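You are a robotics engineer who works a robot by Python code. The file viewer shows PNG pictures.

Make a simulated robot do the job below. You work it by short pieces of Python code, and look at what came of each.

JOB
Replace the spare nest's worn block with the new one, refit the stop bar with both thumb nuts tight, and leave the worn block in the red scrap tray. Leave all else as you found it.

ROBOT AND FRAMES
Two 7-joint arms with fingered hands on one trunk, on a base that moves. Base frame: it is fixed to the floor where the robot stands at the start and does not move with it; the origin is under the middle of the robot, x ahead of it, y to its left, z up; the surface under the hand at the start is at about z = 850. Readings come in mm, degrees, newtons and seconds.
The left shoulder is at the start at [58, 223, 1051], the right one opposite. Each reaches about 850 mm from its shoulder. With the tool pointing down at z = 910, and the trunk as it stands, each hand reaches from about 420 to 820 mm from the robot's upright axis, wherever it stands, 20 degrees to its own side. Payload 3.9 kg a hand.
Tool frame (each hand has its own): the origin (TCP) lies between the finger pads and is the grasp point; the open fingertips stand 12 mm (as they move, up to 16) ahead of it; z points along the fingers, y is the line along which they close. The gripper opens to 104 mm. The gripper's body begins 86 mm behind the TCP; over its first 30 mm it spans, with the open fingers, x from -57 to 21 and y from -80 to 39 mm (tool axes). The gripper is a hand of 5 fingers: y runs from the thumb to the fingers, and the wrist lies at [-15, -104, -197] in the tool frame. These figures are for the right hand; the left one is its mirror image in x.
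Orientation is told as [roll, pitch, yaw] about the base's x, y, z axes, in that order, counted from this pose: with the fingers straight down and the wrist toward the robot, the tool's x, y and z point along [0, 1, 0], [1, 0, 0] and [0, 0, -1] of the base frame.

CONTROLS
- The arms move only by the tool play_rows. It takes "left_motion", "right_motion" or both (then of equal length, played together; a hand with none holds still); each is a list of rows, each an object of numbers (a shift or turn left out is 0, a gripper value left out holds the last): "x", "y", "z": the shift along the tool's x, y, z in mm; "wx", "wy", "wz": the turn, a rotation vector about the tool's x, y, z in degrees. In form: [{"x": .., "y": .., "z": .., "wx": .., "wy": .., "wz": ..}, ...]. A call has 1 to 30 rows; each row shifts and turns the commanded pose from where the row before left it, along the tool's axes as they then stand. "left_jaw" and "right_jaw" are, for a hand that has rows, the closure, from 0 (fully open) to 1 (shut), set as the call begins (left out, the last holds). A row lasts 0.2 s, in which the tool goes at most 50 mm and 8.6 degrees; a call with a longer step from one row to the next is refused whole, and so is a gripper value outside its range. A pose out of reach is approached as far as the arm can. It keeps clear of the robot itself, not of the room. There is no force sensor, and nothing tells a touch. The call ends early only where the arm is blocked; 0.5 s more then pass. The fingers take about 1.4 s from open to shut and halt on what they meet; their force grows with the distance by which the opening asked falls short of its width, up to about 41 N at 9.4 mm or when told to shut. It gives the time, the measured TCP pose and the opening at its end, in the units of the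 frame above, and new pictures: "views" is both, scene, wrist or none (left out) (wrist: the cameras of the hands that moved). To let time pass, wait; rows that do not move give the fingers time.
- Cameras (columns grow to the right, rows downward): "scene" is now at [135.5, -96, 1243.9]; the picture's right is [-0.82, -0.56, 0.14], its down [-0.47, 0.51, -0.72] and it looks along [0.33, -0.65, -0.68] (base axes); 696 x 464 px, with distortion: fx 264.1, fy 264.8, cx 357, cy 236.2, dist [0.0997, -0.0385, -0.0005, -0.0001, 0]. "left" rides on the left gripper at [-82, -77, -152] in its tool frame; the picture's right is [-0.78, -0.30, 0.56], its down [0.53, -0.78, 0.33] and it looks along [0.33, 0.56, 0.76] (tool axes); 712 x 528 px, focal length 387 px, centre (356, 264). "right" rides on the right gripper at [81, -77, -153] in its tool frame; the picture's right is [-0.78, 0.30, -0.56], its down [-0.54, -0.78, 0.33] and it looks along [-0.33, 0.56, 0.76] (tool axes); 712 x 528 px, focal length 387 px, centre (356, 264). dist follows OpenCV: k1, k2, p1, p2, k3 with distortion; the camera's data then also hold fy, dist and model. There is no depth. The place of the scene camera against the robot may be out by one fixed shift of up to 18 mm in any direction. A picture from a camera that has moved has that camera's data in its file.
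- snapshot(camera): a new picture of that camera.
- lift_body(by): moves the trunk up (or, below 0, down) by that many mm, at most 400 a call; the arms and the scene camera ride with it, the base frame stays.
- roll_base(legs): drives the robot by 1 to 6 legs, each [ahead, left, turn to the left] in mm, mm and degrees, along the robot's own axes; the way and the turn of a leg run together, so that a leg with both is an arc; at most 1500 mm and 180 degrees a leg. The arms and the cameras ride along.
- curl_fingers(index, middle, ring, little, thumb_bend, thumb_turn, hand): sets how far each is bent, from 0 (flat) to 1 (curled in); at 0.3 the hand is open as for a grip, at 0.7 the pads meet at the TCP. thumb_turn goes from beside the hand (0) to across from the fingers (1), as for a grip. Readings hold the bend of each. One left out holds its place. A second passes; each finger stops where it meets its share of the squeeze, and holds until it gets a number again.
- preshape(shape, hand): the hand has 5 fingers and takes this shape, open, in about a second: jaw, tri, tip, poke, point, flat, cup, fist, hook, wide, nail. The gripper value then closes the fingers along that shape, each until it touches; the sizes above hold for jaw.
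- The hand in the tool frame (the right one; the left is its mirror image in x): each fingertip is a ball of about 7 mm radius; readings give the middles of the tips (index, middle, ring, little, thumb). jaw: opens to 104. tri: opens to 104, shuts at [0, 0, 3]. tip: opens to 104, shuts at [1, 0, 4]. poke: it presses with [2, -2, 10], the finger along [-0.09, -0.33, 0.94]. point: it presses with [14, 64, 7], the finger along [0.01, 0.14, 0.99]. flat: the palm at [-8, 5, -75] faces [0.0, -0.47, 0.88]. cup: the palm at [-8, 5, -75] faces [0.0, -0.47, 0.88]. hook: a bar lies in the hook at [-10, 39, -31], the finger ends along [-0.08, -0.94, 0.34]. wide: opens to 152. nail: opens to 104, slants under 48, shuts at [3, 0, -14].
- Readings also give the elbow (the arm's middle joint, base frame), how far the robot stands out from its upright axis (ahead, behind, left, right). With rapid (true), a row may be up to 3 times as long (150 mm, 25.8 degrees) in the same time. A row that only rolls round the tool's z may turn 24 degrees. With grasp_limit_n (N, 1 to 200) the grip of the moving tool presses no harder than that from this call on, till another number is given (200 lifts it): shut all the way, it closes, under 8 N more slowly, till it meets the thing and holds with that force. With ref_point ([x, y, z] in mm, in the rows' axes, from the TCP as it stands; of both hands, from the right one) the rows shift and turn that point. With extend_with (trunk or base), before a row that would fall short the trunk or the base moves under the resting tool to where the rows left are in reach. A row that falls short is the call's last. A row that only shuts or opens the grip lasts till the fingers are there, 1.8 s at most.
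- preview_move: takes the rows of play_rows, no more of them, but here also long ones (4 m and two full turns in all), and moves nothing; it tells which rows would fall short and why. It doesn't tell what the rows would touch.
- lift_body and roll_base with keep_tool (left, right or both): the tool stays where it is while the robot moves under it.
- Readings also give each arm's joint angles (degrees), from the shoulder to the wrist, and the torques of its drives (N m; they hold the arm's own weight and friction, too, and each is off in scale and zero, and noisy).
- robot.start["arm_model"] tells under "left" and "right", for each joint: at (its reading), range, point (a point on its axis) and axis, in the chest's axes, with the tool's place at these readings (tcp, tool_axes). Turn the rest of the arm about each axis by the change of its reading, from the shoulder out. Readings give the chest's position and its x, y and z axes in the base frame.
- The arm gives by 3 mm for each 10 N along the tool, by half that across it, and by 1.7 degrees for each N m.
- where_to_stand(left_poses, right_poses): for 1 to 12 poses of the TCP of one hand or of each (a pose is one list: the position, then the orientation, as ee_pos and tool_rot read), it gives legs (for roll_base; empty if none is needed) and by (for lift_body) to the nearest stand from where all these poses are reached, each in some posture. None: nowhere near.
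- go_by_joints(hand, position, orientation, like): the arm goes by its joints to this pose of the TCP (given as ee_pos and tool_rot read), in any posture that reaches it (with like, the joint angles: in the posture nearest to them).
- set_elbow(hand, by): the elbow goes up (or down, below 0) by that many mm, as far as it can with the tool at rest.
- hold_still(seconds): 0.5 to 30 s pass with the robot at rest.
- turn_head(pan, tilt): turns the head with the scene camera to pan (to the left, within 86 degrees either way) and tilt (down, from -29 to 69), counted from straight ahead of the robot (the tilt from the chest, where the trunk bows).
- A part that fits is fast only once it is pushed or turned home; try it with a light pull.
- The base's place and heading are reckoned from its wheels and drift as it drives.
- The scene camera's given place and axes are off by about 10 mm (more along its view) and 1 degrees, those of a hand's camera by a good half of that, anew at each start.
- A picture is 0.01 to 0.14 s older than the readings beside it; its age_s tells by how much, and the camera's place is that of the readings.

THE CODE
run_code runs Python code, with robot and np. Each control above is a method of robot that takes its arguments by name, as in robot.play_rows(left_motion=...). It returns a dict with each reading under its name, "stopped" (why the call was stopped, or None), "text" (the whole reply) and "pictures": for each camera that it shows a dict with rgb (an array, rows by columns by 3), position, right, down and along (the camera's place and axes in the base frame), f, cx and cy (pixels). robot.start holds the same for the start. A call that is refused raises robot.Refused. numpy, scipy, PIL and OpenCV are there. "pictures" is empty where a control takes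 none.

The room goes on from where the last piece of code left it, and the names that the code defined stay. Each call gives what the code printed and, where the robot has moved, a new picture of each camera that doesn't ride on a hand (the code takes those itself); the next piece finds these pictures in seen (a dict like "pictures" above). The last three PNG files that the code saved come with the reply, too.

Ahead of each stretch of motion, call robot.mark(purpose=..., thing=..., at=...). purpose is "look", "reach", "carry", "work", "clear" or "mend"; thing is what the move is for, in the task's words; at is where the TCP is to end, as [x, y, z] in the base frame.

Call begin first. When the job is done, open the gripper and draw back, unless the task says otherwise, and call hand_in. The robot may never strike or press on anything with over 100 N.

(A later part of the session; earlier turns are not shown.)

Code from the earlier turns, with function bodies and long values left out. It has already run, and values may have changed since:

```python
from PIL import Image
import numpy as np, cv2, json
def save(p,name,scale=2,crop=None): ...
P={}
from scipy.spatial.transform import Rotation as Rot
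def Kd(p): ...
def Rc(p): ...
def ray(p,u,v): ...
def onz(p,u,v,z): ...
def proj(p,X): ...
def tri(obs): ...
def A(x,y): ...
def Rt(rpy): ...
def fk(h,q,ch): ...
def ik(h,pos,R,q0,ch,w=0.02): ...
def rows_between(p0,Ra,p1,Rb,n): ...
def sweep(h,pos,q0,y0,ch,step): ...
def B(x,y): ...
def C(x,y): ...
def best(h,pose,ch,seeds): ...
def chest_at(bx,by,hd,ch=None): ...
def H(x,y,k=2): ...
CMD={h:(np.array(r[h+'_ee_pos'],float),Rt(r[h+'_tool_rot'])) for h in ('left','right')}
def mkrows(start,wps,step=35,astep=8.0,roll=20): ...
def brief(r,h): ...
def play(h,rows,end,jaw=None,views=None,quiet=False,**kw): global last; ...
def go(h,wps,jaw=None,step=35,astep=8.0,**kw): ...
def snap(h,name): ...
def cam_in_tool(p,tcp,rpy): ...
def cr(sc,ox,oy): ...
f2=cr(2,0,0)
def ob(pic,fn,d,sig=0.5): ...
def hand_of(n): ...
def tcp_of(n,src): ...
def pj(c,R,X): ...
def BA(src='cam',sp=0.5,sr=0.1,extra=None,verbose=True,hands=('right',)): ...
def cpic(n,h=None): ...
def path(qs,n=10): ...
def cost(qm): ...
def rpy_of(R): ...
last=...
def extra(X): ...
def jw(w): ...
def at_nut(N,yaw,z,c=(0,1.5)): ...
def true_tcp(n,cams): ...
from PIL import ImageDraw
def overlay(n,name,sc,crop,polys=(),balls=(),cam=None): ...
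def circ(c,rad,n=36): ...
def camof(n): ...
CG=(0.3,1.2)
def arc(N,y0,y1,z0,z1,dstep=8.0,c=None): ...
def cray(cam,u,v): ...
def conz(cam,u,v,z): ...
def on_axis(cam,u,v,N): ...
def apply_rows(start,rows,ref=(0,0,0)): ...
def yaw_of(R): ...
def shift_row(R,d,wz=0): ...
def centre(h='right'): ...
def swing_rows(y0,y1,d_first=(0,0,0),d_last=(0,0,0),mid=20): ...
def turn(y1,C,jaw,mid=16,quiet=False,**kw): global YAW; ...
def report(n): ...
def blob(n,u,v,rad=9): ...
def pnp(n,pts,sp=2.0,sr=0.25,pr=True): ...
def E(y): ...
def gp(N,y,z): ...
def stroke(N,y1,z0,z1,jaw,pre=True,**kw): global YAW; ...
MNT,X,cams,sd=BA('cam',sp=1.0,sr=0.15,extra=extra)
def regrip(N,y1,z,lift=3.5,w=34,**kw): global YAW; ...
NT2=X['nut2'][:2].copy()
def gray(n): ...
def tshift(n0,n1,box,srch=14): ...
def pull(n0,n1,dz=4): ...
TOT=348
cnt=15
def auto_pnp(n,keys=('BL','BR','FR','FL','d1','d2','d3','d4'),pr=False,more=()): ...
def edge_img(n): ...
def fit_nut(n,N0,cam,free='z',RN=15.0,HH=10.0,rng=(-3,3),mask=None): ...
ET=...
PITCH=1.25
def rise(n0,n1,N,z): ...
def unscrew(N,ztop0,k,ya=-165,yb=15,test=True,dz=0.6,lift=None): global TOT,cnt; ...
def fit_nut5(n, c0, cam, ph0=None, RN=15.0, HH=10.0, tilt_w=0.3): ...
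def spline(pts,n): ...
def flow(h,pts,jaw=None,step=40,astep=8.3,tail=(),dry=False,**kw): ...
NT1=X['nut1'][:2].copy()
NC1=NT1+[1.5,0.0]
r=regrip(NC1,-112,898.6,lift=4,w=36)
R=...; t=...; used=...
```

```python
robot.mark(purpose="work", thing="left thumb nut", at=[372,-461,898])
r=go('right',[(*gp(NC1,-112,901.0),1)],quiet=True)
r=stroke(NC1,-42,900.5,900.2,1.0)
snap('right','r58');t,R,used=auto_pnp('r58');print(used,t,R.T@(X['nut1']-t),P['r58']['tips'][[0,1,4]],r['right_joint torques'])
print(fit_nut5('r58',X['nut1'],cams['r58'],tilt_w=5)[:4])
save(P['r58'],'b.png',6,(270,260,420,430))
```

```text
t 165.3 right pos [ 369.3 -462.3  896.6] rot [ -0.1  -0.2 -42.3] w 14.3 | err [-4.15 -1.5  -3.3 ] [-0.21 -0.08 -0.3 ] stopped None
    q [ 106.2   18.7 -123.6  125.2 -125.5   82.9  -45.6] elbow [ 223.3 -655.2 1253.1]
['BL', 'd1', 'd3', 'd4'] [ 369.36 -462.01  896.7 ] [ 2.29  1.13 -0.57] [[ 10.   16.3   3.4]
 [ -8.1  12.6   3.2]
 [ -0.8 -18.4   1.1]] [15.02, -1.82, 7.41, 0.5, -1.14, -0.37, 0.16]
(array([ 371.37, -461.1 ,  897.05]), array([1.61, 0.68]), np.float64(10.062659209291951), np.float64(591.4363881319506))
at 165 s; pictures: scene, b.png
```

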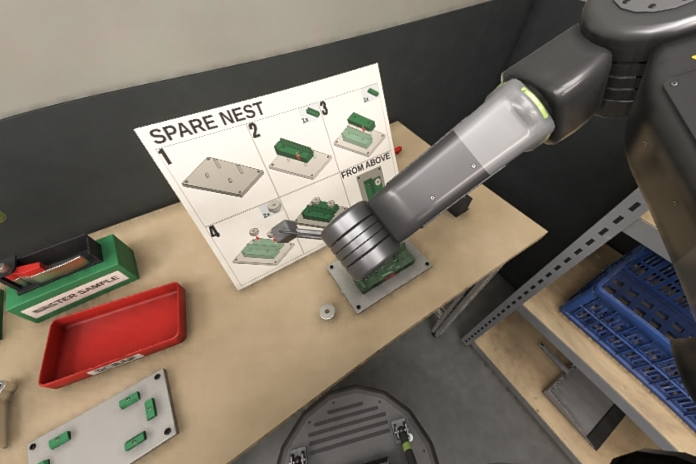

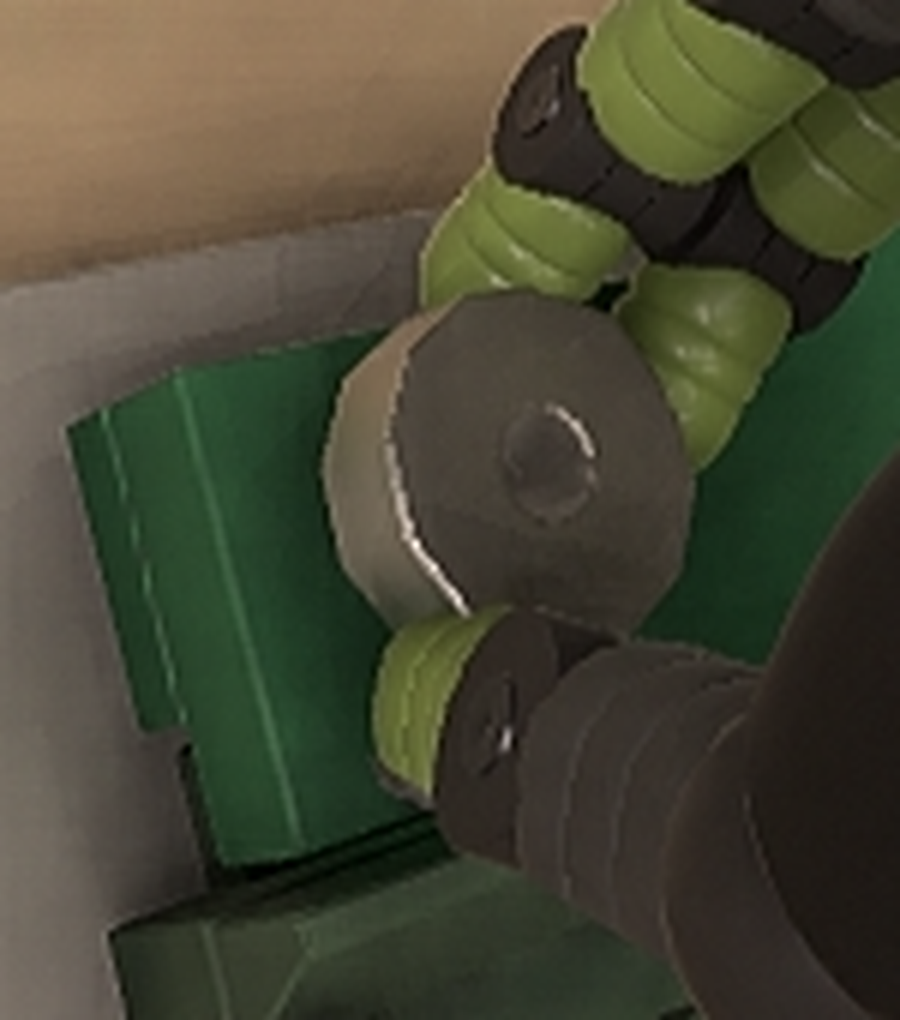

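```python
ET2=ET
ET1=dict(y=[-165,-112,-42,15],ex=[1.5,0.4,-3.2,-4.5],ey=[-0.5,0.8,-0.5,-0.8],ez=[0,-0.5,-1,-1]);ET=ET1
def learn(y,e,g=0.6):
    cur=E(y);ys=np.array(ET['y'],float);w=np.array([np.interp(y,ys,np.eye(len(ys))[i]) for i in range(len(ys))]);w=w/(w@w)
    for k,i in (('ex',0),('ey',1),('ez',2)): ET[k]=list(np.array(ET[k],float)+g*w*np.clip(e[i]-cur[i],-2.5,2.5))
def look(N,z,fit=True):
    global cnt
    cnt+=1;n=f'r{cnt}';snap('right',n);t,R,used=auto_pnp(n)
    if fit:
        c,ph,sc=fit_nut(n,[N[0],N[1],z],cams[n],rng=(-2.0,2.0))
    else: c,ph,sc=np.array([N[0],N[1],z]),0,0
    return n,t,R,c,ph,sc,used
cnt=60
def run_strokes(N,ztop0,spans,sgn=1,dz=0.3,lift=3.0,w=21):
    global TOT
    for ya,yb in spans:
        z=ztop0+PITCH*TOT/360
        regrip(N,ya,z+dz,lift=lift,quiet=True)
        n,t,R,c,ph,sc,used=look(N,z,False);e=R.T@(c-t);learn(ya,t-CMD['right'][0])
        print(n,'start in tool',e,used,P[n]['tips'][[0,1,4],1])
        if np.linalg.norm(e[:2]-CG)>3.2 or not -3.5<e[2]<3.0: save(P[n],'a.png',6,(270,260,420,430));print('halt');return False
        r=stroke(N,yb,z+dz,z+dz+PITCH*(yb-ya)/360,jw(w),quiet=True);TOT+=yb-ya
        n,t,R,c,ph,sc,used=look(N,ztop0+PITCH*TOT/360);learn(yb,t-CMD['right'][0],0.4)
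        print('   ',n,'total',TOT,'w',r['right_width'],'nut',c,round(ph),round(sc),'in tool',R.T@(c-t),P[n]['tips'][[0,1,4],0],used,r['stopped'],'short' if 'out of reach' in r['text'] else '')
        save(P[n],'a.png',6,(270,260,420,430))
        if r['stopped'] or 'out of reach' in r['text']: return False
    return True
TOT=80
print(robot.preview_move(right_motion=[dict(wz=15)]*8+[dict(wz=-15)]*12)['text'])
run_strokes(NT1,897.2,[(-120,15),(-125,15),(-135,15)],dz=0.6)
```

```text
every row is in reach
right fingertips at the last pose, as now bent (base frame): [[384.0, -448.0, 894.0], [386.0, -465.0, 895.0], [374.0, -486.0, 964.0], [378.0, -498.0, 969.0], [355.0, -468.0, 896.0]]
r61 start in tool [-1.35  0.53 -0.24] ['BL', 'BR', 'FR'] [ 25.   23.8 -26.2]
    r62 total 215 w 23.2 nut [ 371.88 -460.95  897.96] 12 590 in tool [-2.94  0.79 -0.96] [ 9.3 -8.9  5.7] ['BL', 'BR', 'FL'] None 
r63 start in tool [-1.14  1.79 -0.83] ['BL', 'BR', 'FR'] [ 23.9  23.6 -24.9]
    r64 total 355 w 22.0 nut [ 371.74 -460.72  898.46] 18 565 in tool [-0.98  1.11  0.56] [ 9.  -8.7  3.2] ['BL', 'BR', 'FL'] None 
r65 start in tool [0.32 1.19 2.04] ['BL', 'BR', 'FR'] [ 24.   22.2 -25.4]
    r66 total 505 w 21.5 nut [ 371.77 -460.74  899.28] 5 562 in tool [2.06 0.53 0.51] [ 9.  -9.4  0.3] ['BL', 'BR', 'FL'] None
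at 186 s; pictures: scene, a.png
```

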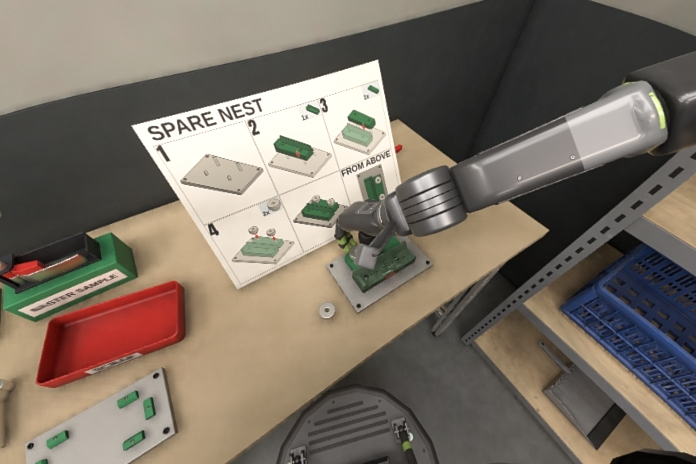

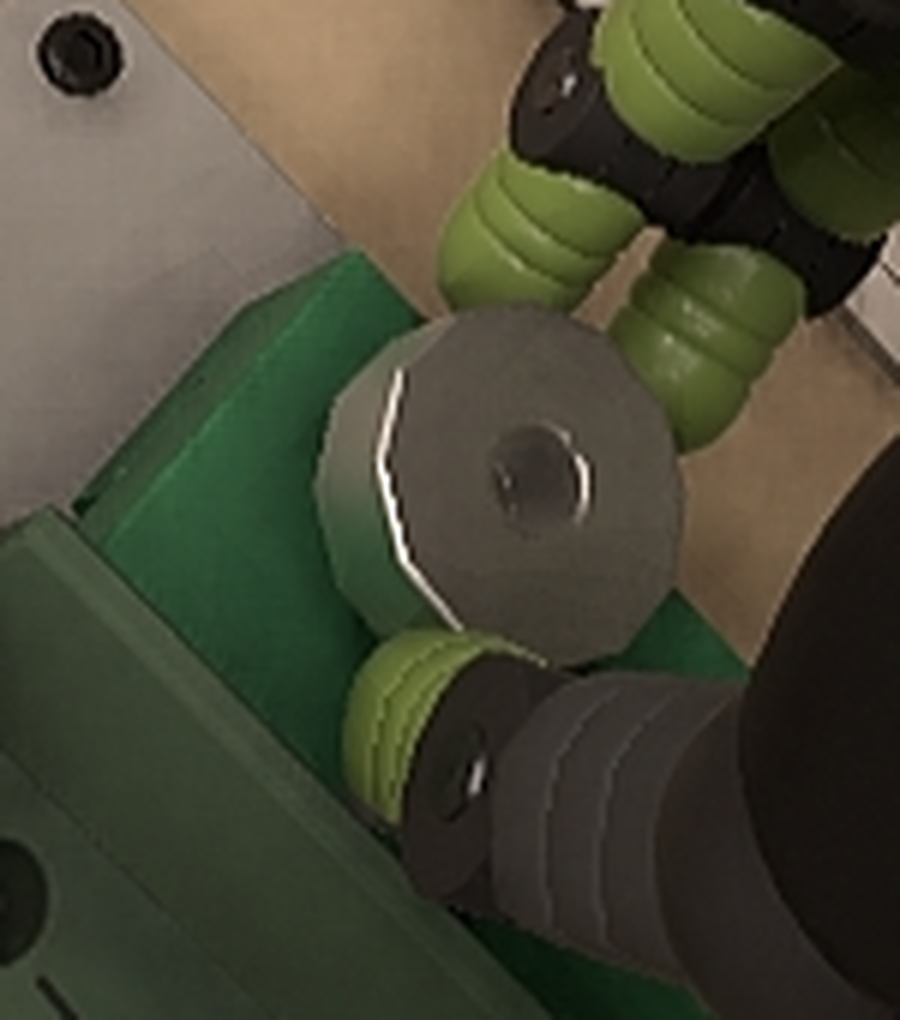

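```python
run_strokes(NT1,897.3,[(-155,15),(-165,15),(-165,15),(-165,15),(-165,15),(-165,15)],dz=0.2,lift=2.0)
print({k:np.round(v,1) for k,v in ET.items()})
```

```text
r67 start in tool [-1.11  1.15  0.59] ['BL', 'BR', 'FR', 'd1'] [ 24.4  20.8 -24.6]
    r68 total 675 w 22.4 nut [ 371.84 -460.75  899.8 ] 12 599 in tool [ 0.04  1.32 -0.34] [ 9.2 -9.1  0.6] ['BL', 'BR', 'FL'] None 
r69 start in tool [-0.43  1.64 -0.12] ['BL', 'BR', 'FR'] [ 22.6  21.1 -26.2]
    r70 total 855 w 24.0 nut [ 371.9  -461.08  900.33] 6 632 in tool [ 0.67  0.99 -0.9 ] [ 8.5 -8.5  1.3] ['BL', 'BR', 'FL'] None 
r71 start in tool [ 0.78  1.38 -0.21] ['BL', 'BR', 'FR', 'd1'] [ 23.1  20.5 -25.7]
    r72 total 1035 w 22.6 nut [ 371.67 -460.98  900.75] 0 565 in tool [-0.14  1.58 -0.76] [ 7.8 -9.4  2.8] ['BL', 'BR', 'FL'] None 
r73 start in tool [-0.17  0.44 -0.12] ['BL', 'BR', 'FR'] [ 23.3  20.9 -25.5]
    r74 total 1215 w 22.0 nut [ 371.94 -460.96  901.12] 6 625 in tool [ 1.27  0.77 -0.02] [ 7.4 -9.   1.1] ['BL', 'BR', 'FL'] None 
r75 start in tool [ 0.44  1.74 -1.34] ['BL', 'BR', 'FR', 'd1'] [ 23.1  21.5 -26.1]
    r76 total 1395 w 22.6 nut [ 371.54 -461.07  901.93] 6 622 in tool [ 1.05  0.37 -1.58] [ 8.4 -9.2  0.5] ['BL', 'BR', 'FL'] None 
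r77 start in tool [ 0.38  1.87 -0.79] ['BL', 'BR', 'FR'] [ 24.6  22.2 -26. ]
    r78 total 1575 w 22.3 nut [ 371.8  -461.06  902.18] 1 677 in tool [ 1.15  1.51 -0.29] [ 8.  -9.2  1.6] ['BL', 'BR', 'FL'] None 
{'y': array([-165, -112,  -42,   15]), 'ex': array([ 3.1,  2.3, -3.2, -3.7]), 'ey': array([-1.9, -0.7, -0.5, -0.2]), 'ez': array([-1.6, -1.1, -1. , -4. ])}
at 236 s; pictures: scene, a.png
```

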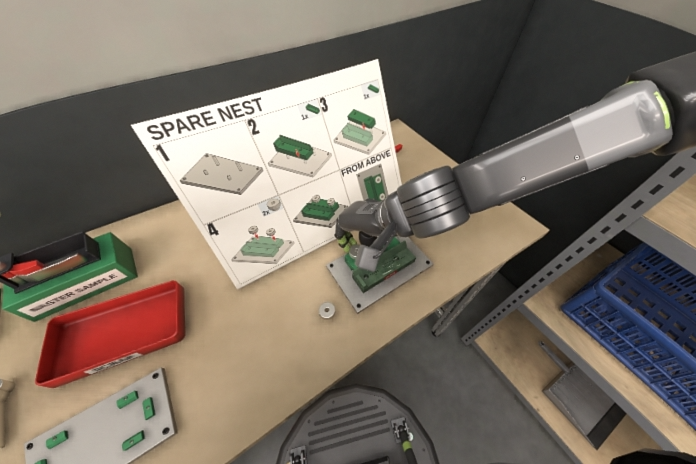

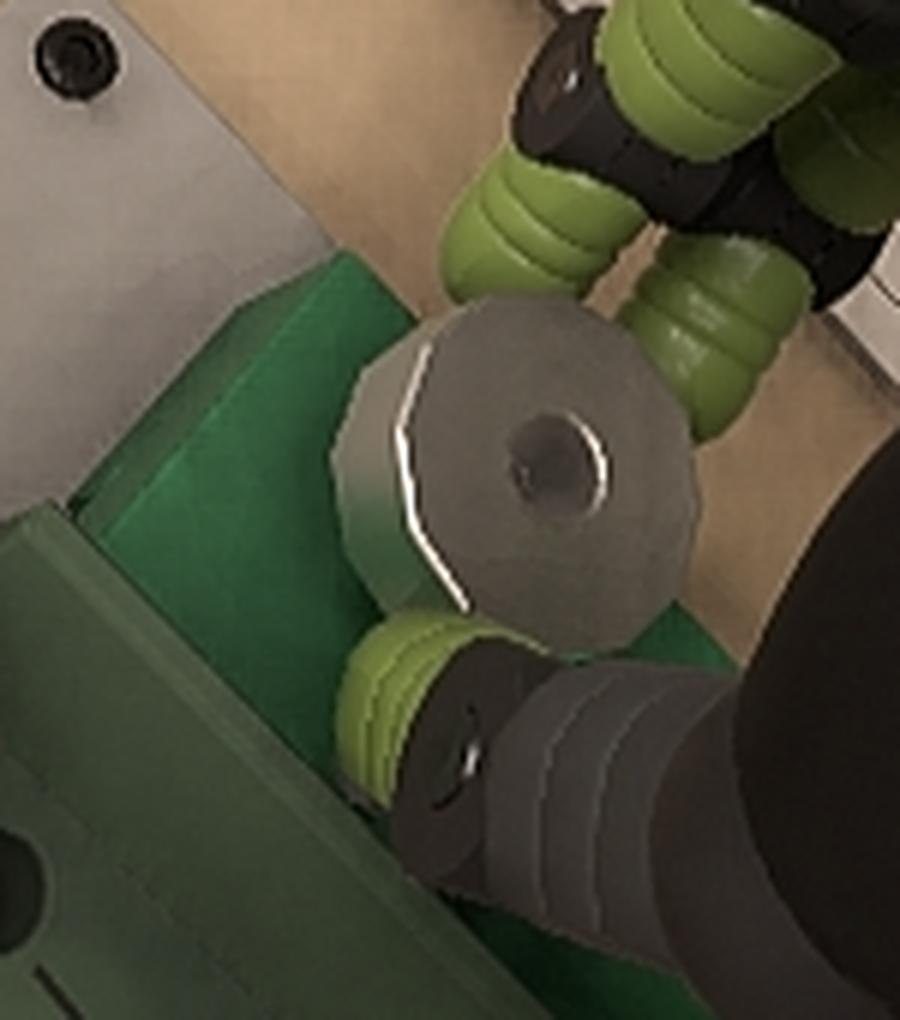

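```python
def tpull(N,dz=3.5):
    global cnt
    nb=f'r{cnt}';cnt+=1;nc=f'r{cnt}'
    play('right',[shift_row(CMD['right'][1],[0,0,dz/2])]*2,(CMD['right'][0]+[0,0,dz],CMD['right'][1]),quiet=True);snap('right',nc)
    save(P[nc],'b.png',6,(270,260,420,430));hr,nr,k_=rise(nb,nc,N,897.2+PITCH*TOT/360);print('   pull: hand',round(hr,2),'nut',round(nr,2),k_);return nr
ET['ez'][3]=-1.5
ok=run_strokes(NT1,897.1,[(-165,15)],dz=0.0,lift=2.0)
for i in range(3):
    if not ok: break
    ET['ez'][3]=-1.5
    ok=run_strokes(NT1,897.1,[(-165,15)],dz=0.0,lift=2.0 if i==0 else 0)
    if ok and tpull(NT1)>0.9: print('free');break
```

```text
r79 start in tool [-0.09  1.04 -1.35] ['BL', 'BR', 'FR', 'd1'] [ 22.9  22.5 -25.4]
    r80 total 1755 w 22.1 nut [ 371.4  -460.84  903.38] 7 575 in tool [ 1.48  0.64 -2.74] [ 9.6 -9.5  0. ] ['BL', 'BR', 'FL'] None 
r81 start in tool [ 0.86  0.8  -1.67] ['BL', 'BR', 'FR', 'd1'] [ 22.6  21.4 -26. ]
    r82 total 1935 w 17.5 nut [ 371.98 -460.64  907.43] 22 320 in tool [ 1.54  0.34 -6.92] [ 8.  -8.8  1.7] ['BL', 'BR', 'FL'] None 
   pull: hand 3.34 nut 0.38 4
r84 start in tool [ 0.58  0.59 -0.89] ['BL', 'BR', 'FR'] [ 24.1  23.6 -25. ]
    r85 total 2115 w 19.3 nut [ 371.7  -461.03  902.91] 12 147 in tool [-0.34 -0.19 -1.03] [ 8.2 -9.   0.4] ['BL', 'BR', 'FL'] None 
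   pull: hand 3.24 nut 0.46 4
r87 start in tool [ 0.86  1.44 -0.6 ] ['BL', 'BR', 'FR', 'd1'] [ 23.9  24.4 -24.9]
    r88 total 2295 w 21.7 nut [ 371.77 -461.07  903.01] 1 160 in tool [ 1.45  1.3  -2.27] [ 8.1 -9.3 -0.4] ['BL', 'BR', 'FL'] None 
   pull: hand 4.28 nut 0.66 4
at 274 s; pictures: scene, a.png, b.png
```

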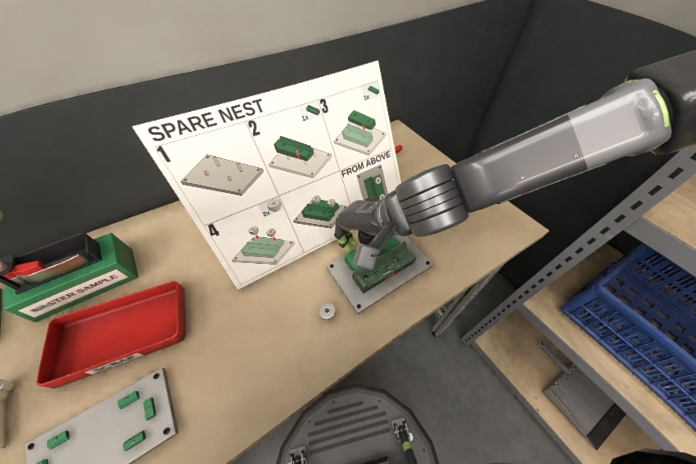

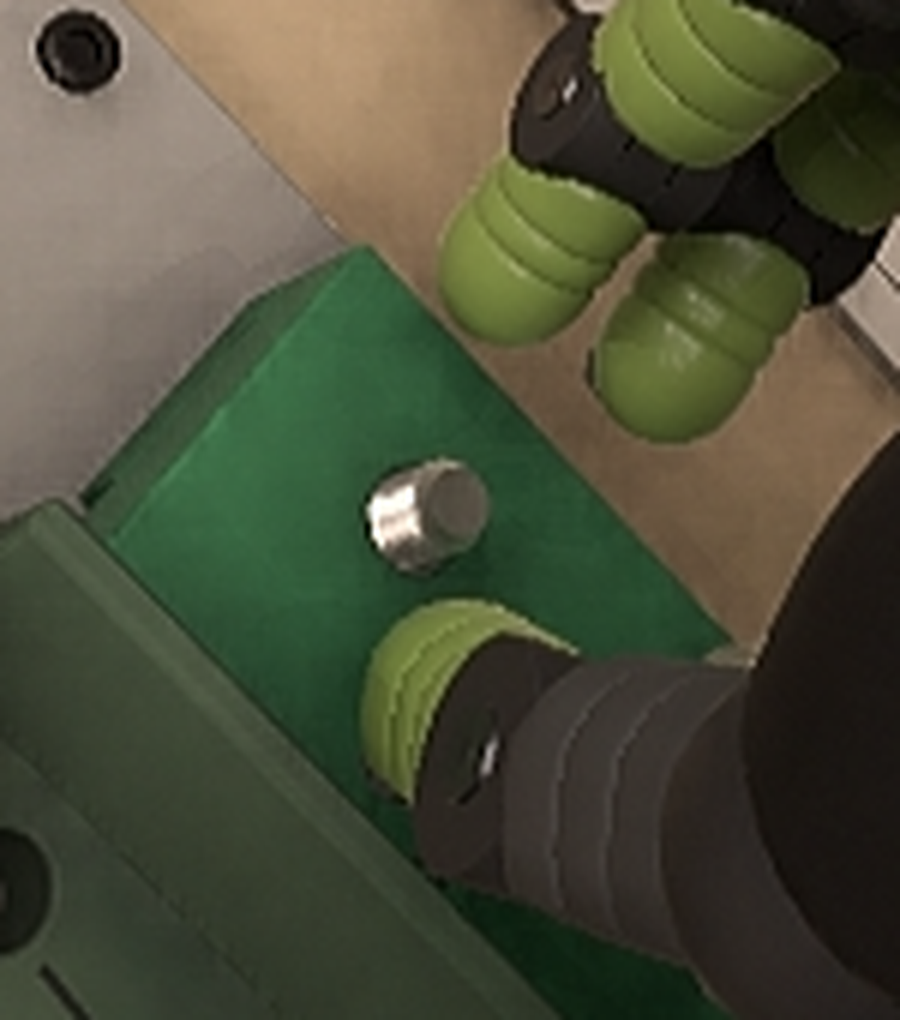

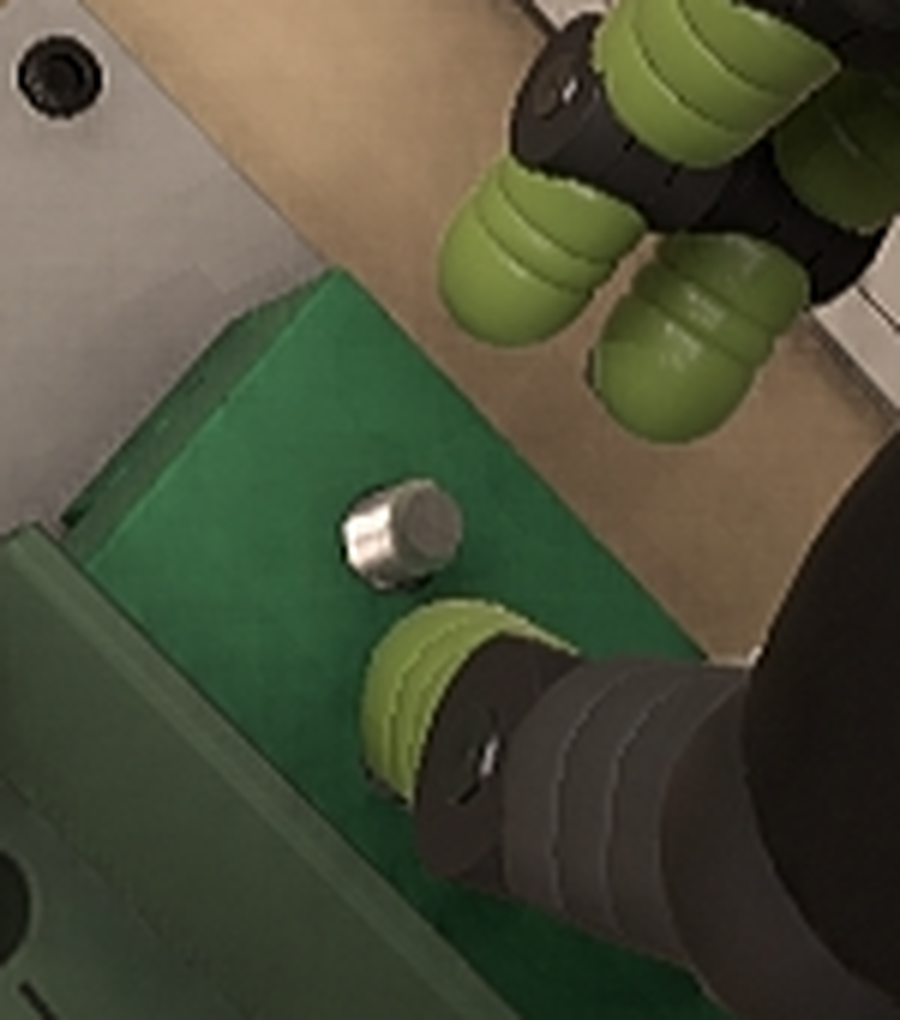

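```python
def grid(ns,name,crop=None,sc=1,cols=3):
    ims=[Image.fromarray(P[n]['rgb']) for n in ns]
    if crop: ims=[i.crop(crop) for i in ims]
    ims=[i.resize((int(i.width*sc),int(i.height*sc)),Image.LANCZOS) for i in ims];w,h=ims[0].size
    G=Image.new('RGB',(w*cols,h*((len(ims)+cols-1)//cols)))
    for k,i in enumerate(ims): G.paste(i,(k%cols*w,k//cols*h));ImageDraw.Draw(G).text((k%cols*w+3,k//cols*h+3),ns[k],fill=(255,255,0))
    G.save(name)
grid(['r81','r82','r83','r84','r85','r87'],'a.png',(220,220,500,480),2)
grid(['r84','r85','r87','r89'],'b.png',None,1.1,2)
P['s5']=seen['scene'];save(P['s5'],'c.png',5,(270,190,470,340))
```

```text
at 274 s; pictures: a.png, b.png, c.png
```

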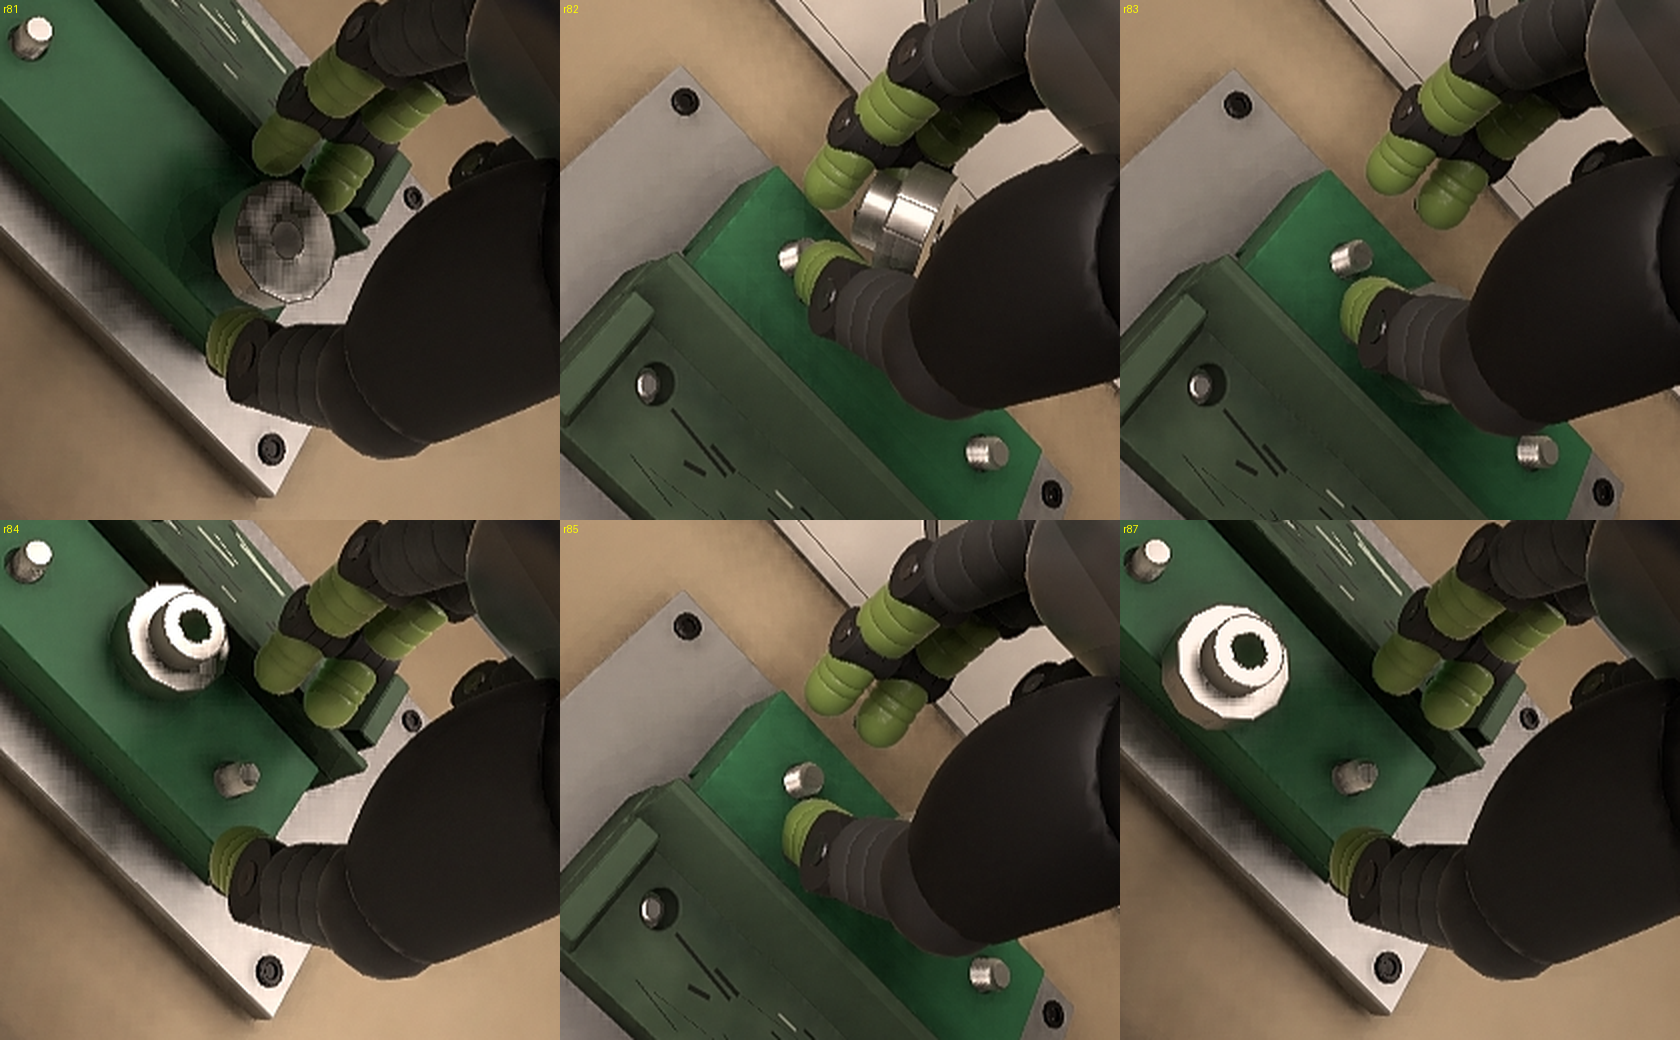

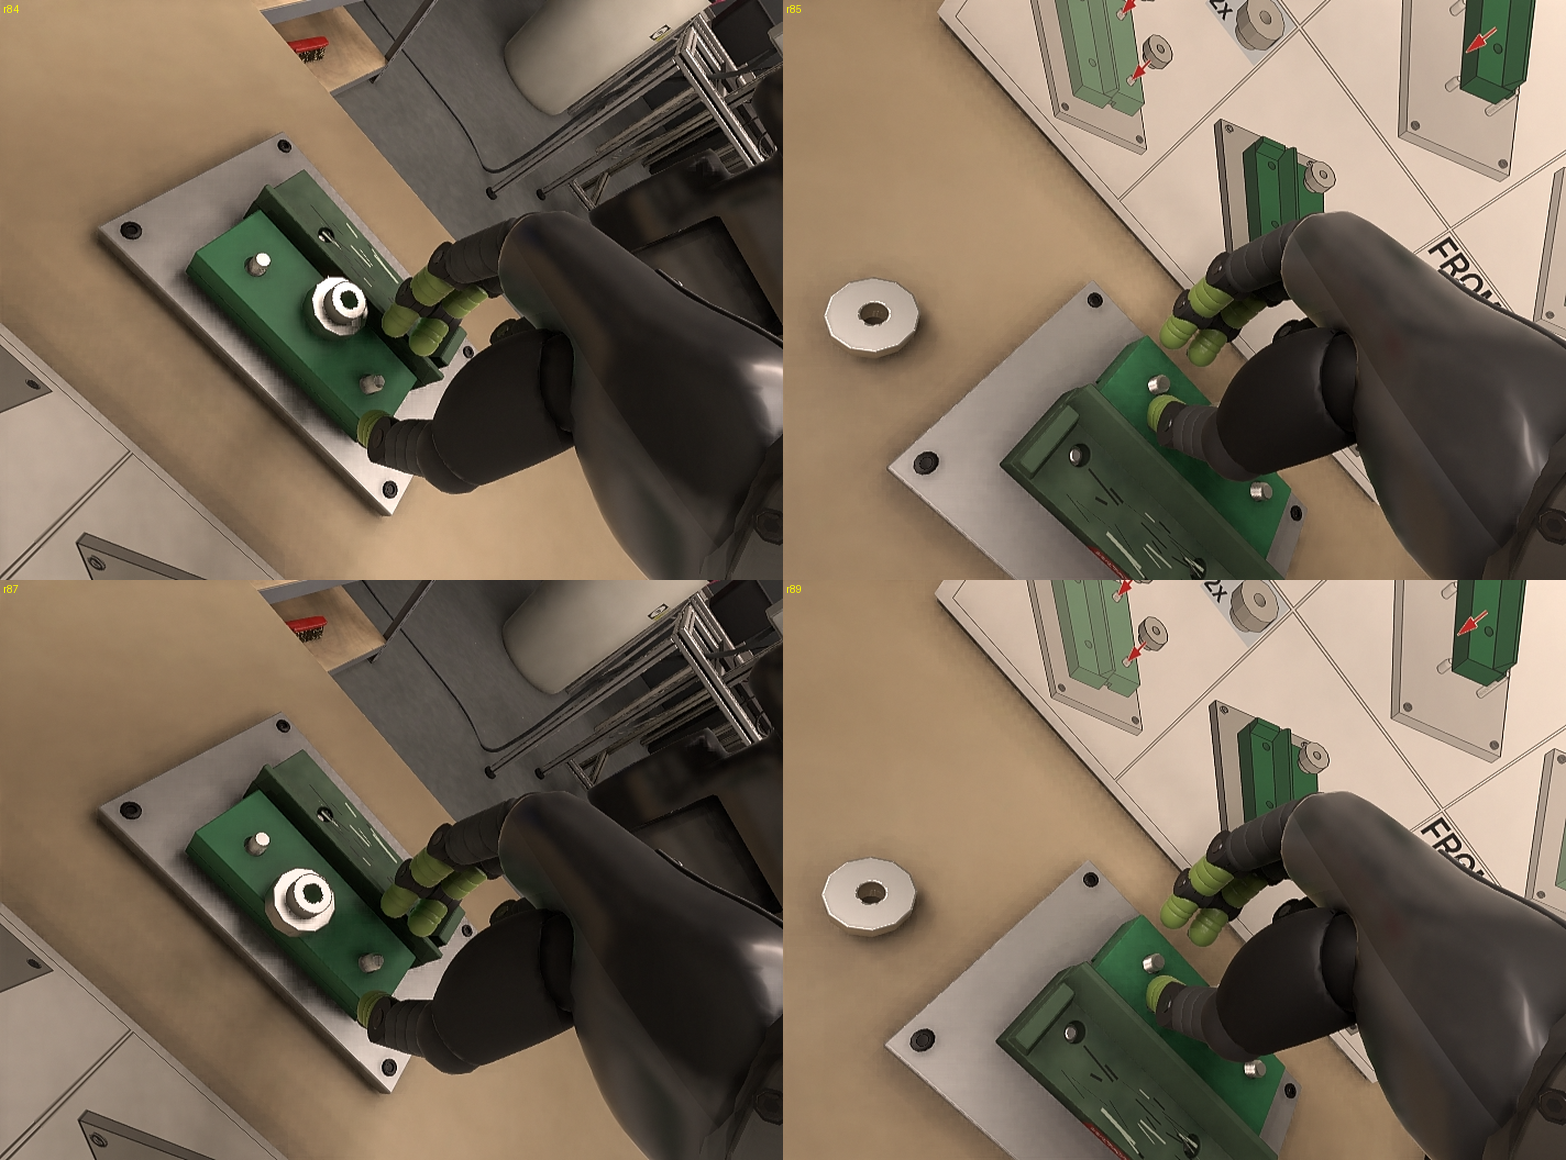

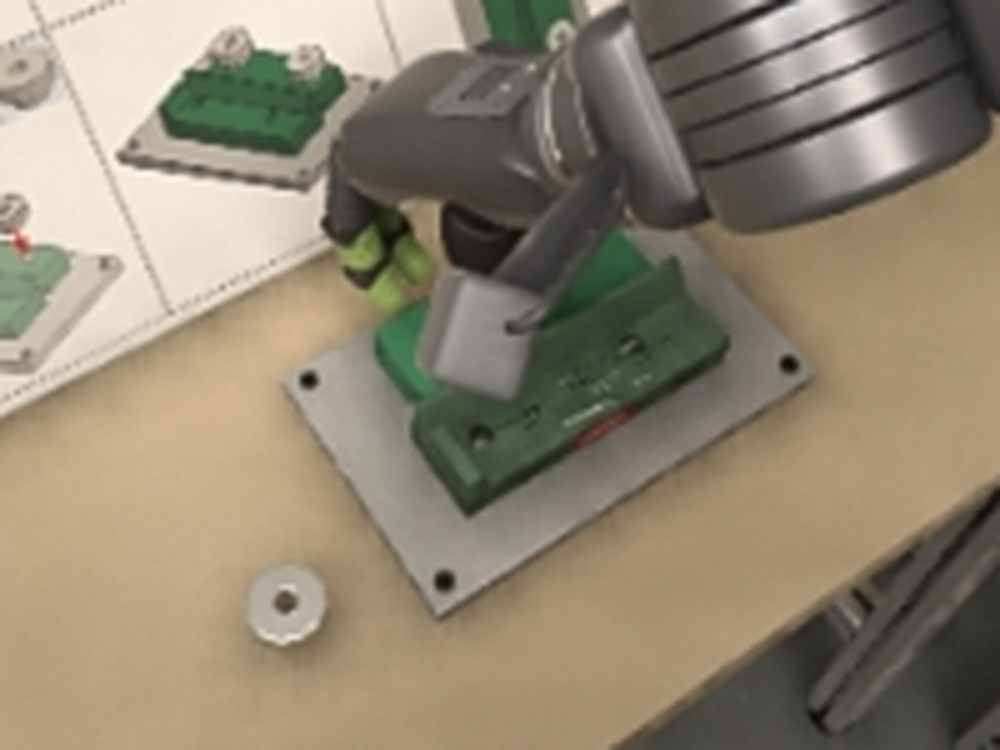

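```python
for n,uv in (('r84',(220+194/2,220+(626-520)/2)),('r87',(220+(1249-1120)/2,220+(650-520)/2))):
    auto_pnp(n);print(n,conz(cams[n],uv[0]-.5,uv[1]-.5,897.2))
ch=(last['chest position'],last['chest axes']);qA=np.array(last['right_joint angles']);print(qA)
def Rtilt(yaw,tilt):
    # tilt>0: the wrist leans toward the tool's +x
    return Rt([0,0,yaw])@Rot.from_euler('y',-tilt,degrees=True).as_matrix()
print(Rtilt(0,45)@[0,0,-1])
seeds=[qA,np.array([100,15,-115,100,-90,105,-10.]),np.array([110,20,-135,100,-90,90,-10.])]
for loc in [(377,-503,889),(330,-290,865),(330,-660,865)]:
    print(loc)
    for yaw in (15,-15,-45,-70,-90,-115,-135):
        s_=''
        for tilt in (-45,-30,30,45,55):
            o=min([ik('right',np.array(loc,float),Rtilt(yaw,tilt),q0,ch) for q0 in seeds[1:]],key=lambda a:a[1])
            s_+=f' | {tilt}: e{o[1]:.0f} j2 {o[0][1]:.0f} j3 {o[0][2]:.0f} j5 {o[0][4]:.0f} j6 {o[0][5]:.0f}' if o[1]<1 else f' | {tilt}: --'
        print('  ',yaw,s_)
```

```text
r84 [ 359.12 -498.31  897.2 ]
r87 [ 377.   -505.43  897.2 ]
[ 106.7   39.9 -124.1  127.6 -136.2   45.1 -106.5]
[0.   0.71 0.71]
(377, -503, 889)
   15  | -45: -- | -30: e0 j2 58 j3 -88 j5 -82 j6 37 | 30: e0 j2 15 j3 -144 j5 -151 j6 65 | 45: e0 j2 4 j3 -144 j5 -149 j6 82 | 55: e0 j2 -1 j3 -144 j5 -147 j6 93
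   -15  | -45: e0 j2 63 j3 -117 j5 -158 j6 13 | -30: e0 j2 52 j3 -136 j5 -161 j6 26 | 30: e0 j2 -0 j3 -143 j5 -121 j6 70 | 45: e0 j2 -10 j3 -143 j5 -113 j6 81 | 55: e0 j2 -16 j3 -144 j5 -109 j6 88
   -45  | -45: -- | -30: -- | 30: e0 j2 1 j3 -134 j5 -100 j6 86 | 45: e0 j2 -2 j3 -128 j5 -101 j6 103 | 55: e0 j2 -7 j3 -131 j5 -100 j6 109
   -70  | -45: -- | -30: e0 j2 22 j3 -137 j5 -146 j6 83 | 30: e0 j2 6 j3 -120 j5 -95 j6 105 | 45: e0 j2 -2 j3 -124 j5 -90 j6 112 | 55: e0 j2 -10 j3 -134 j5 -82 j6 112
   -90  | -45: e0 j2 13 j3 -136 j5 -143 j6 100 | -30: e0 j2 13 j3 -133 j5 -126 j6 91 | 30: e0 j2 7 j3 -116 j5 -87 j6 111 | 45: e0 j2 -4 j3 -130 j5 -74 j6 112 | 55: --
   -115  | -45: e0 j2 7 j3 -125 j5 -121 j6 112 | -30: e0 j2 11 j3 -119 j5 -112 j6 106 | 30: e0 j2 7 j3 -117 j5 -73 j6 112 | 45: e0 j2 -5 j3 -139 j5 -52 j6 112 | 55: --
   -135  | -45: e0 j2 1 j3 -123 j5 -103 j6 112 | -30: e0 j2 7 j3 -118 j5 -97 j6 108 | 30: e0 j2 9 j3 -120 j5 -60 j6 109 | 45: e0 j2 -1 j3 -142 j5 -38 j6 112 | 55: --
(330, -290, 865)
   15  | -45: e0 j2 34 j3 -118 j5 -161 j6 15 | -30: e0 j2 26 j3 -124 j5 -161 j6 32 | 30: e0 j2 -20 j3 -125 j5 -130 j6 88 | 45: -- | 55: --
   -15  | -45: -- | -30: -- | 30: e0 j2 -20 j3 -116 j5 -117 j6 106 | 45: -- | 55: --
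   -45  | -45: e0 j2 -15 j3 -142 j5 -161 j6 95 | -30: e0 j2 -10 j3 -130 j5 -145 j6 91 | 30: -- | 45: -- | 55: --
   -70  | -45: e0 j2 -20 j3 -131 j5 -137 j6 111 | -30: e0 j2 -15 j3 -121 j5 -128 j6 107 | 30: -- | 45: -- | 55: --
   -90  | -45: -- | -30: e0 j2 -20 j3 -118 j5 -113 j6 111 | 30: -- | 45: -- | 55: --
   -115  | -45: -- | -30: -- | 30: e0 j2 -15 j3 -109 j5 -67 j6 112 | 45: -- | 55: --
   -135  | -45: -- | -30: -- | 30: e0 j2 -8 j3 -104 j5 -62 j6 108 | 45: e0 j2 -9 j3 -105 j5 -55 j6 112 | 55: e0 j2 -13 j3 -118 j5 -39 j6 112
(330, -660, 865)
   15  | -45: -- | -30: -- | 30: e0 j2 69 j3 -104 j5 -161 j6 56 | 45: -- | 55: --
   -15  | -45: -- | -30: e0 j2 78 j3 -110 j5 -87 j6 19 | 30: e0 j2 40 j3 -144 j5 -149 j6 74 | 45: e0 j2 29 j3 -144 j5 -146 j6 88 | 55: e0 j2 23 j3 -144 j5 -145 j6 97
   -45  | -45: e0 j2 78 j3 -36 j5 -161 j6 22 | -30: e0 j2 78 j3 -117 j5 -161 j6 37 | 30: e0 j2 26 j3 -144 j5 -121 j6 80 | 45: e0 j2 17 j3 -144 j5 -114 j6 89 | 55: e0 j2 12 j3 -144 j5 -111 j6 96
   -70  | -45: -- | -30: -- | 30: e0 j2 20 j3 -144 j5 -99 j6 83 | 45: e0 j2 19 j3 -134 j5 -101 j6 101 | 55: e0 j2 14 j3 -135 j5 -99 j6 107
   -90  | -45: -- | -30: e0 j2 46 j3 -144 j5 -152 j6 81 | 30: e0 j2 27 j3 -127 j5 -97 j6 101 | 45: e0 j2 20 j3 -127 j5 -93 j6 109 | 55: e0 j2 13 j3 -133 j5 -88 j6 112
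   -115  | -45: e0 j2 30 j3 -144 j5 -140 j6 97 | -30: e0 j2 32 j3 -142 j5 -126 j6 88 | 30: e0 j2 28 j3 -120 j5 -87 j6 108 | 45: e0 j2 18 j3 -131 j5 -75 j6 112 | 55: --
   -135  | -45: e0 j2 30 j3 -128 j5 -126 j6 109 | -30: e0 j2 33 j3 -125 j5 -115 j6 102 | 30: e0 j2 29 j3 -115 j5 -79 j6 112 | 45: e0 j2 16 j3 -139 j5 -56 j6 112 | 55: --
at 274 s; pictures: none, as the robot has not moved
```

```python
def prev(h,wps,start=None):
    rows,end=mkrows(start or CMD[h],[(w[0],w[1],w[2] if len(w)>2 else 2) for w in wps]);t=robot.preview_move(**{h+'_motion':rows})['text'];return t.split('\n')[0]
base=[([372,-475,945],Rtilt(0,0),1),([377,-505,925],Rtilt(-40,40)),([377,-505,889],Rtilt(-40,40),1),([377,-505,935],Rtilt(-40,40),1)]
print(prev('right',base))
for loc,yaw in [((385,-325),15),((385,-325),0),((385,-325),-20),((385,-325),-45),((275,-655),-90),((275,-655),-110),((300,-655),-60),((300,-655),-30),((400,-300),25)]:
    L=np.array([*loc,865.])
    w=base+[(L+[0,0,70],Rtilt(yaw,-10),3),(L,Rtilt(yaw,-42),3),(L+[0,0,15],Rtilt(yaw,0),2),(L,Rtilt(yaw,35),2),(L+[0,0,15],Rtilt(yaw,0),2),(L,Rtilt(yaw,-42),2)]
    print(loc,yaw,prev('right',w))
```

```text
every row is in reach
(385, -325) 15 every row is in reach
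(385, -325) 0 every row is in reach
(385, -325) -20 right hand would fall short: row 11, 12, 19 (row 11: joint 5 at its end (1 is at the shoulder); short by 19.0 mm and 8.0 degrees; another posture of the arm reaches the last pose; with extend_with the robot looks for a place from which the rows are in reach)
(385, -325) -45 every row is in reach
(275, -655) -90 right hand would fall short: row 11, 12, 19 (row 11: joint 3, 5 at its end (1 is at the shoulder); short by 17.0 mm and 7.0 degrees; another posture of the arm reaches the last pose; with extend_with the robot looks for a place from which the rows are in reach)
(275, -655) -110 every row is in reach
(300, -655) -60 right hand would fall short: row 10 (row 10: joint 5 at its end (1 is at the shoulder); short by 4.0 mm and 2.0 degrees; another posture of the arm reaches the last pose; with extend_with the robot looks for a place from which the rows are in reach)
(300, -655) -30 every row is in reach
(400, -300) 25 every row is in reach
at 274 s; pictures: scene
```

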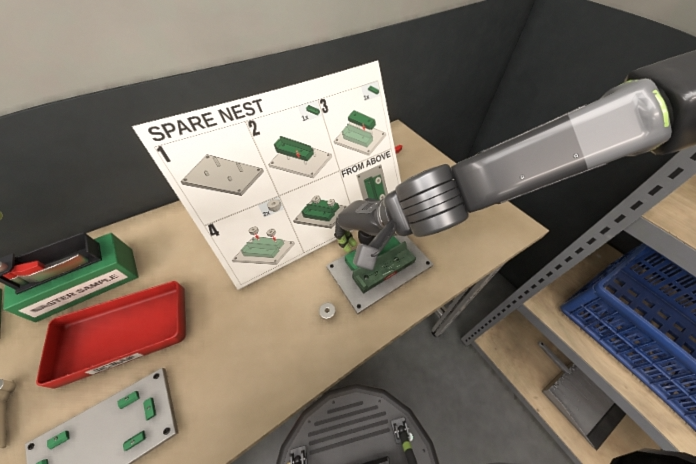

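```python
robot.mark(purpose="mend", thing="fallen left thumb nut", at=[377,-505,889])
p0,R_=CMD['right']
r=go('right',[(p0+[0,0,20],R_,1),([374,-468,950],Rtilt(7,0),1)],quiet=True)
r=robot.preshape(shape='tip',hand='right');last=r;print(r['right_fingertips'],r['right_width'])
r=go('right',[([377,-503,920],Rtilt(-40,40))],jaw=0.57)
print(r['right_fingertips'])
p=snap('right','r90');save(p,'a.png',2);report('r90')
```

```text
[[0.3, 57.0, 3.0], [-8.3, -4.0, -43.2], [-25.1, -6.9, -54.3], [-35.5, -7.9, -62.1], [0.1, -58.0, 2.3]] 96.1
t 277.7 right pos [ 377.1 -502.5  913.8] rot [-39.7   0.2 -40.8] w 43.0 | err [ 0.1  0.5 -6.2] [ 0.36 -0.04 -0.8 ] stopped None
    q [ 105.7    3.  -124.5  102.8 -104.4  102.1  -77.3] elbow [ 268.3 -578.4 1249.7]
[[-0.3, 30.0, 4.8], [-8.3, -4.2, -47.2], [-25.1, -6.9, -54.3], [-37.5, -8.4, -62.4], [0.2, -29.1, 3.4]]
  cam-cmd [-0.22  1.19 -6.29] rpy [-39.82   0.1  -40.95] tips [[-0.3, 30.0, 4.8], [-8.3, -4.2, -47.2], [0.2, -29.1, 3.4]]
at 278 s; pictures: scene, a.png
```

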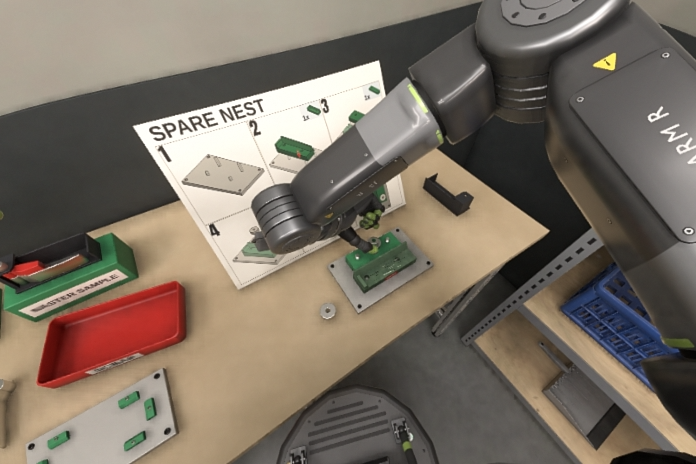

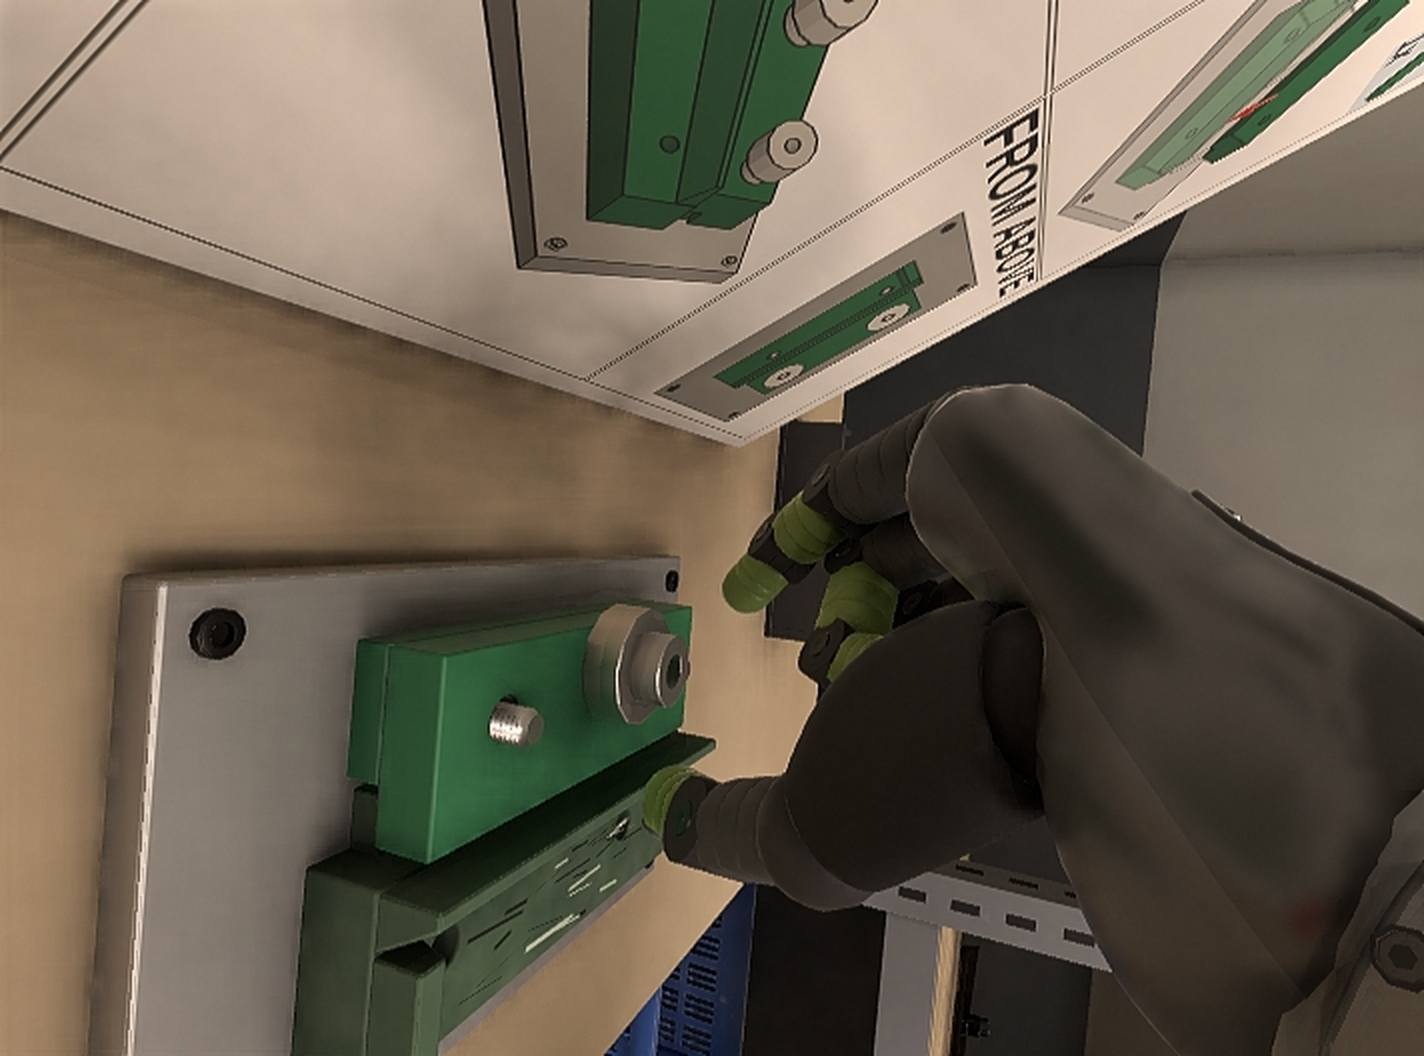

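```python
save(P['r90'],'b.png',4,(50,260,400,528))
X['stud2']=np.array([*NT2,888.4])
more=[(X['stud1'],f2(530,723)),(X['barBL'],f2(444,657)),(X['fenceR'],f2(715,738)),(X['pBR'],f2(679,557)),(X['cardBR'],f2(741,445))]
t,R,used=auto_pnp('r90',keys=('BL',),more=more,pr=True)
print('collar',conz(cams['r90'],*f2(673,668),897.2),tri([(dict(P[n],position=cams[n][0],right=cams[n][1][:,0],down=cams[n][1][:,1],along=cams[n][1][:,2]),*uv) for n,uv in (('r87',(284.0,284.5)),('r90',f2(673,668)))]))
Nf=np.array([377,-505.4,878.6])
overlay('r90','a.png',8,(270,280,390,420),[circ(Nf,15),circ(Nf+[0,0,10],15),circ(Nf+[0,0,10],9),circ(Nf+[0,0,18.6],9)],[(t+R@P['r90']['tips'][0],7),(t+R@P['r90']['tips'][4],8)],cams['r90'])
```

```text
r90 pnp [ 377.16 -499.77  914.87] [-39.61   0.5  -41.1 ] delta [ 0.38  2.03  1.15  0.41  0.17 -0.15] res [ 3.33  1.85 -2.82  0.51  0.31 -0.91 -0.2  -0.49 -1.57  0.93  0.33 -1.59]
['BL']
collar [ 376.93 -507.34  897.2 ] (array([ 377.44, -505.5 ,  898.02]), [np.float64(0.03823832675654531), np.float64(0.03823832675655206)])
at 278 s; pictures: b.png, a.png
```

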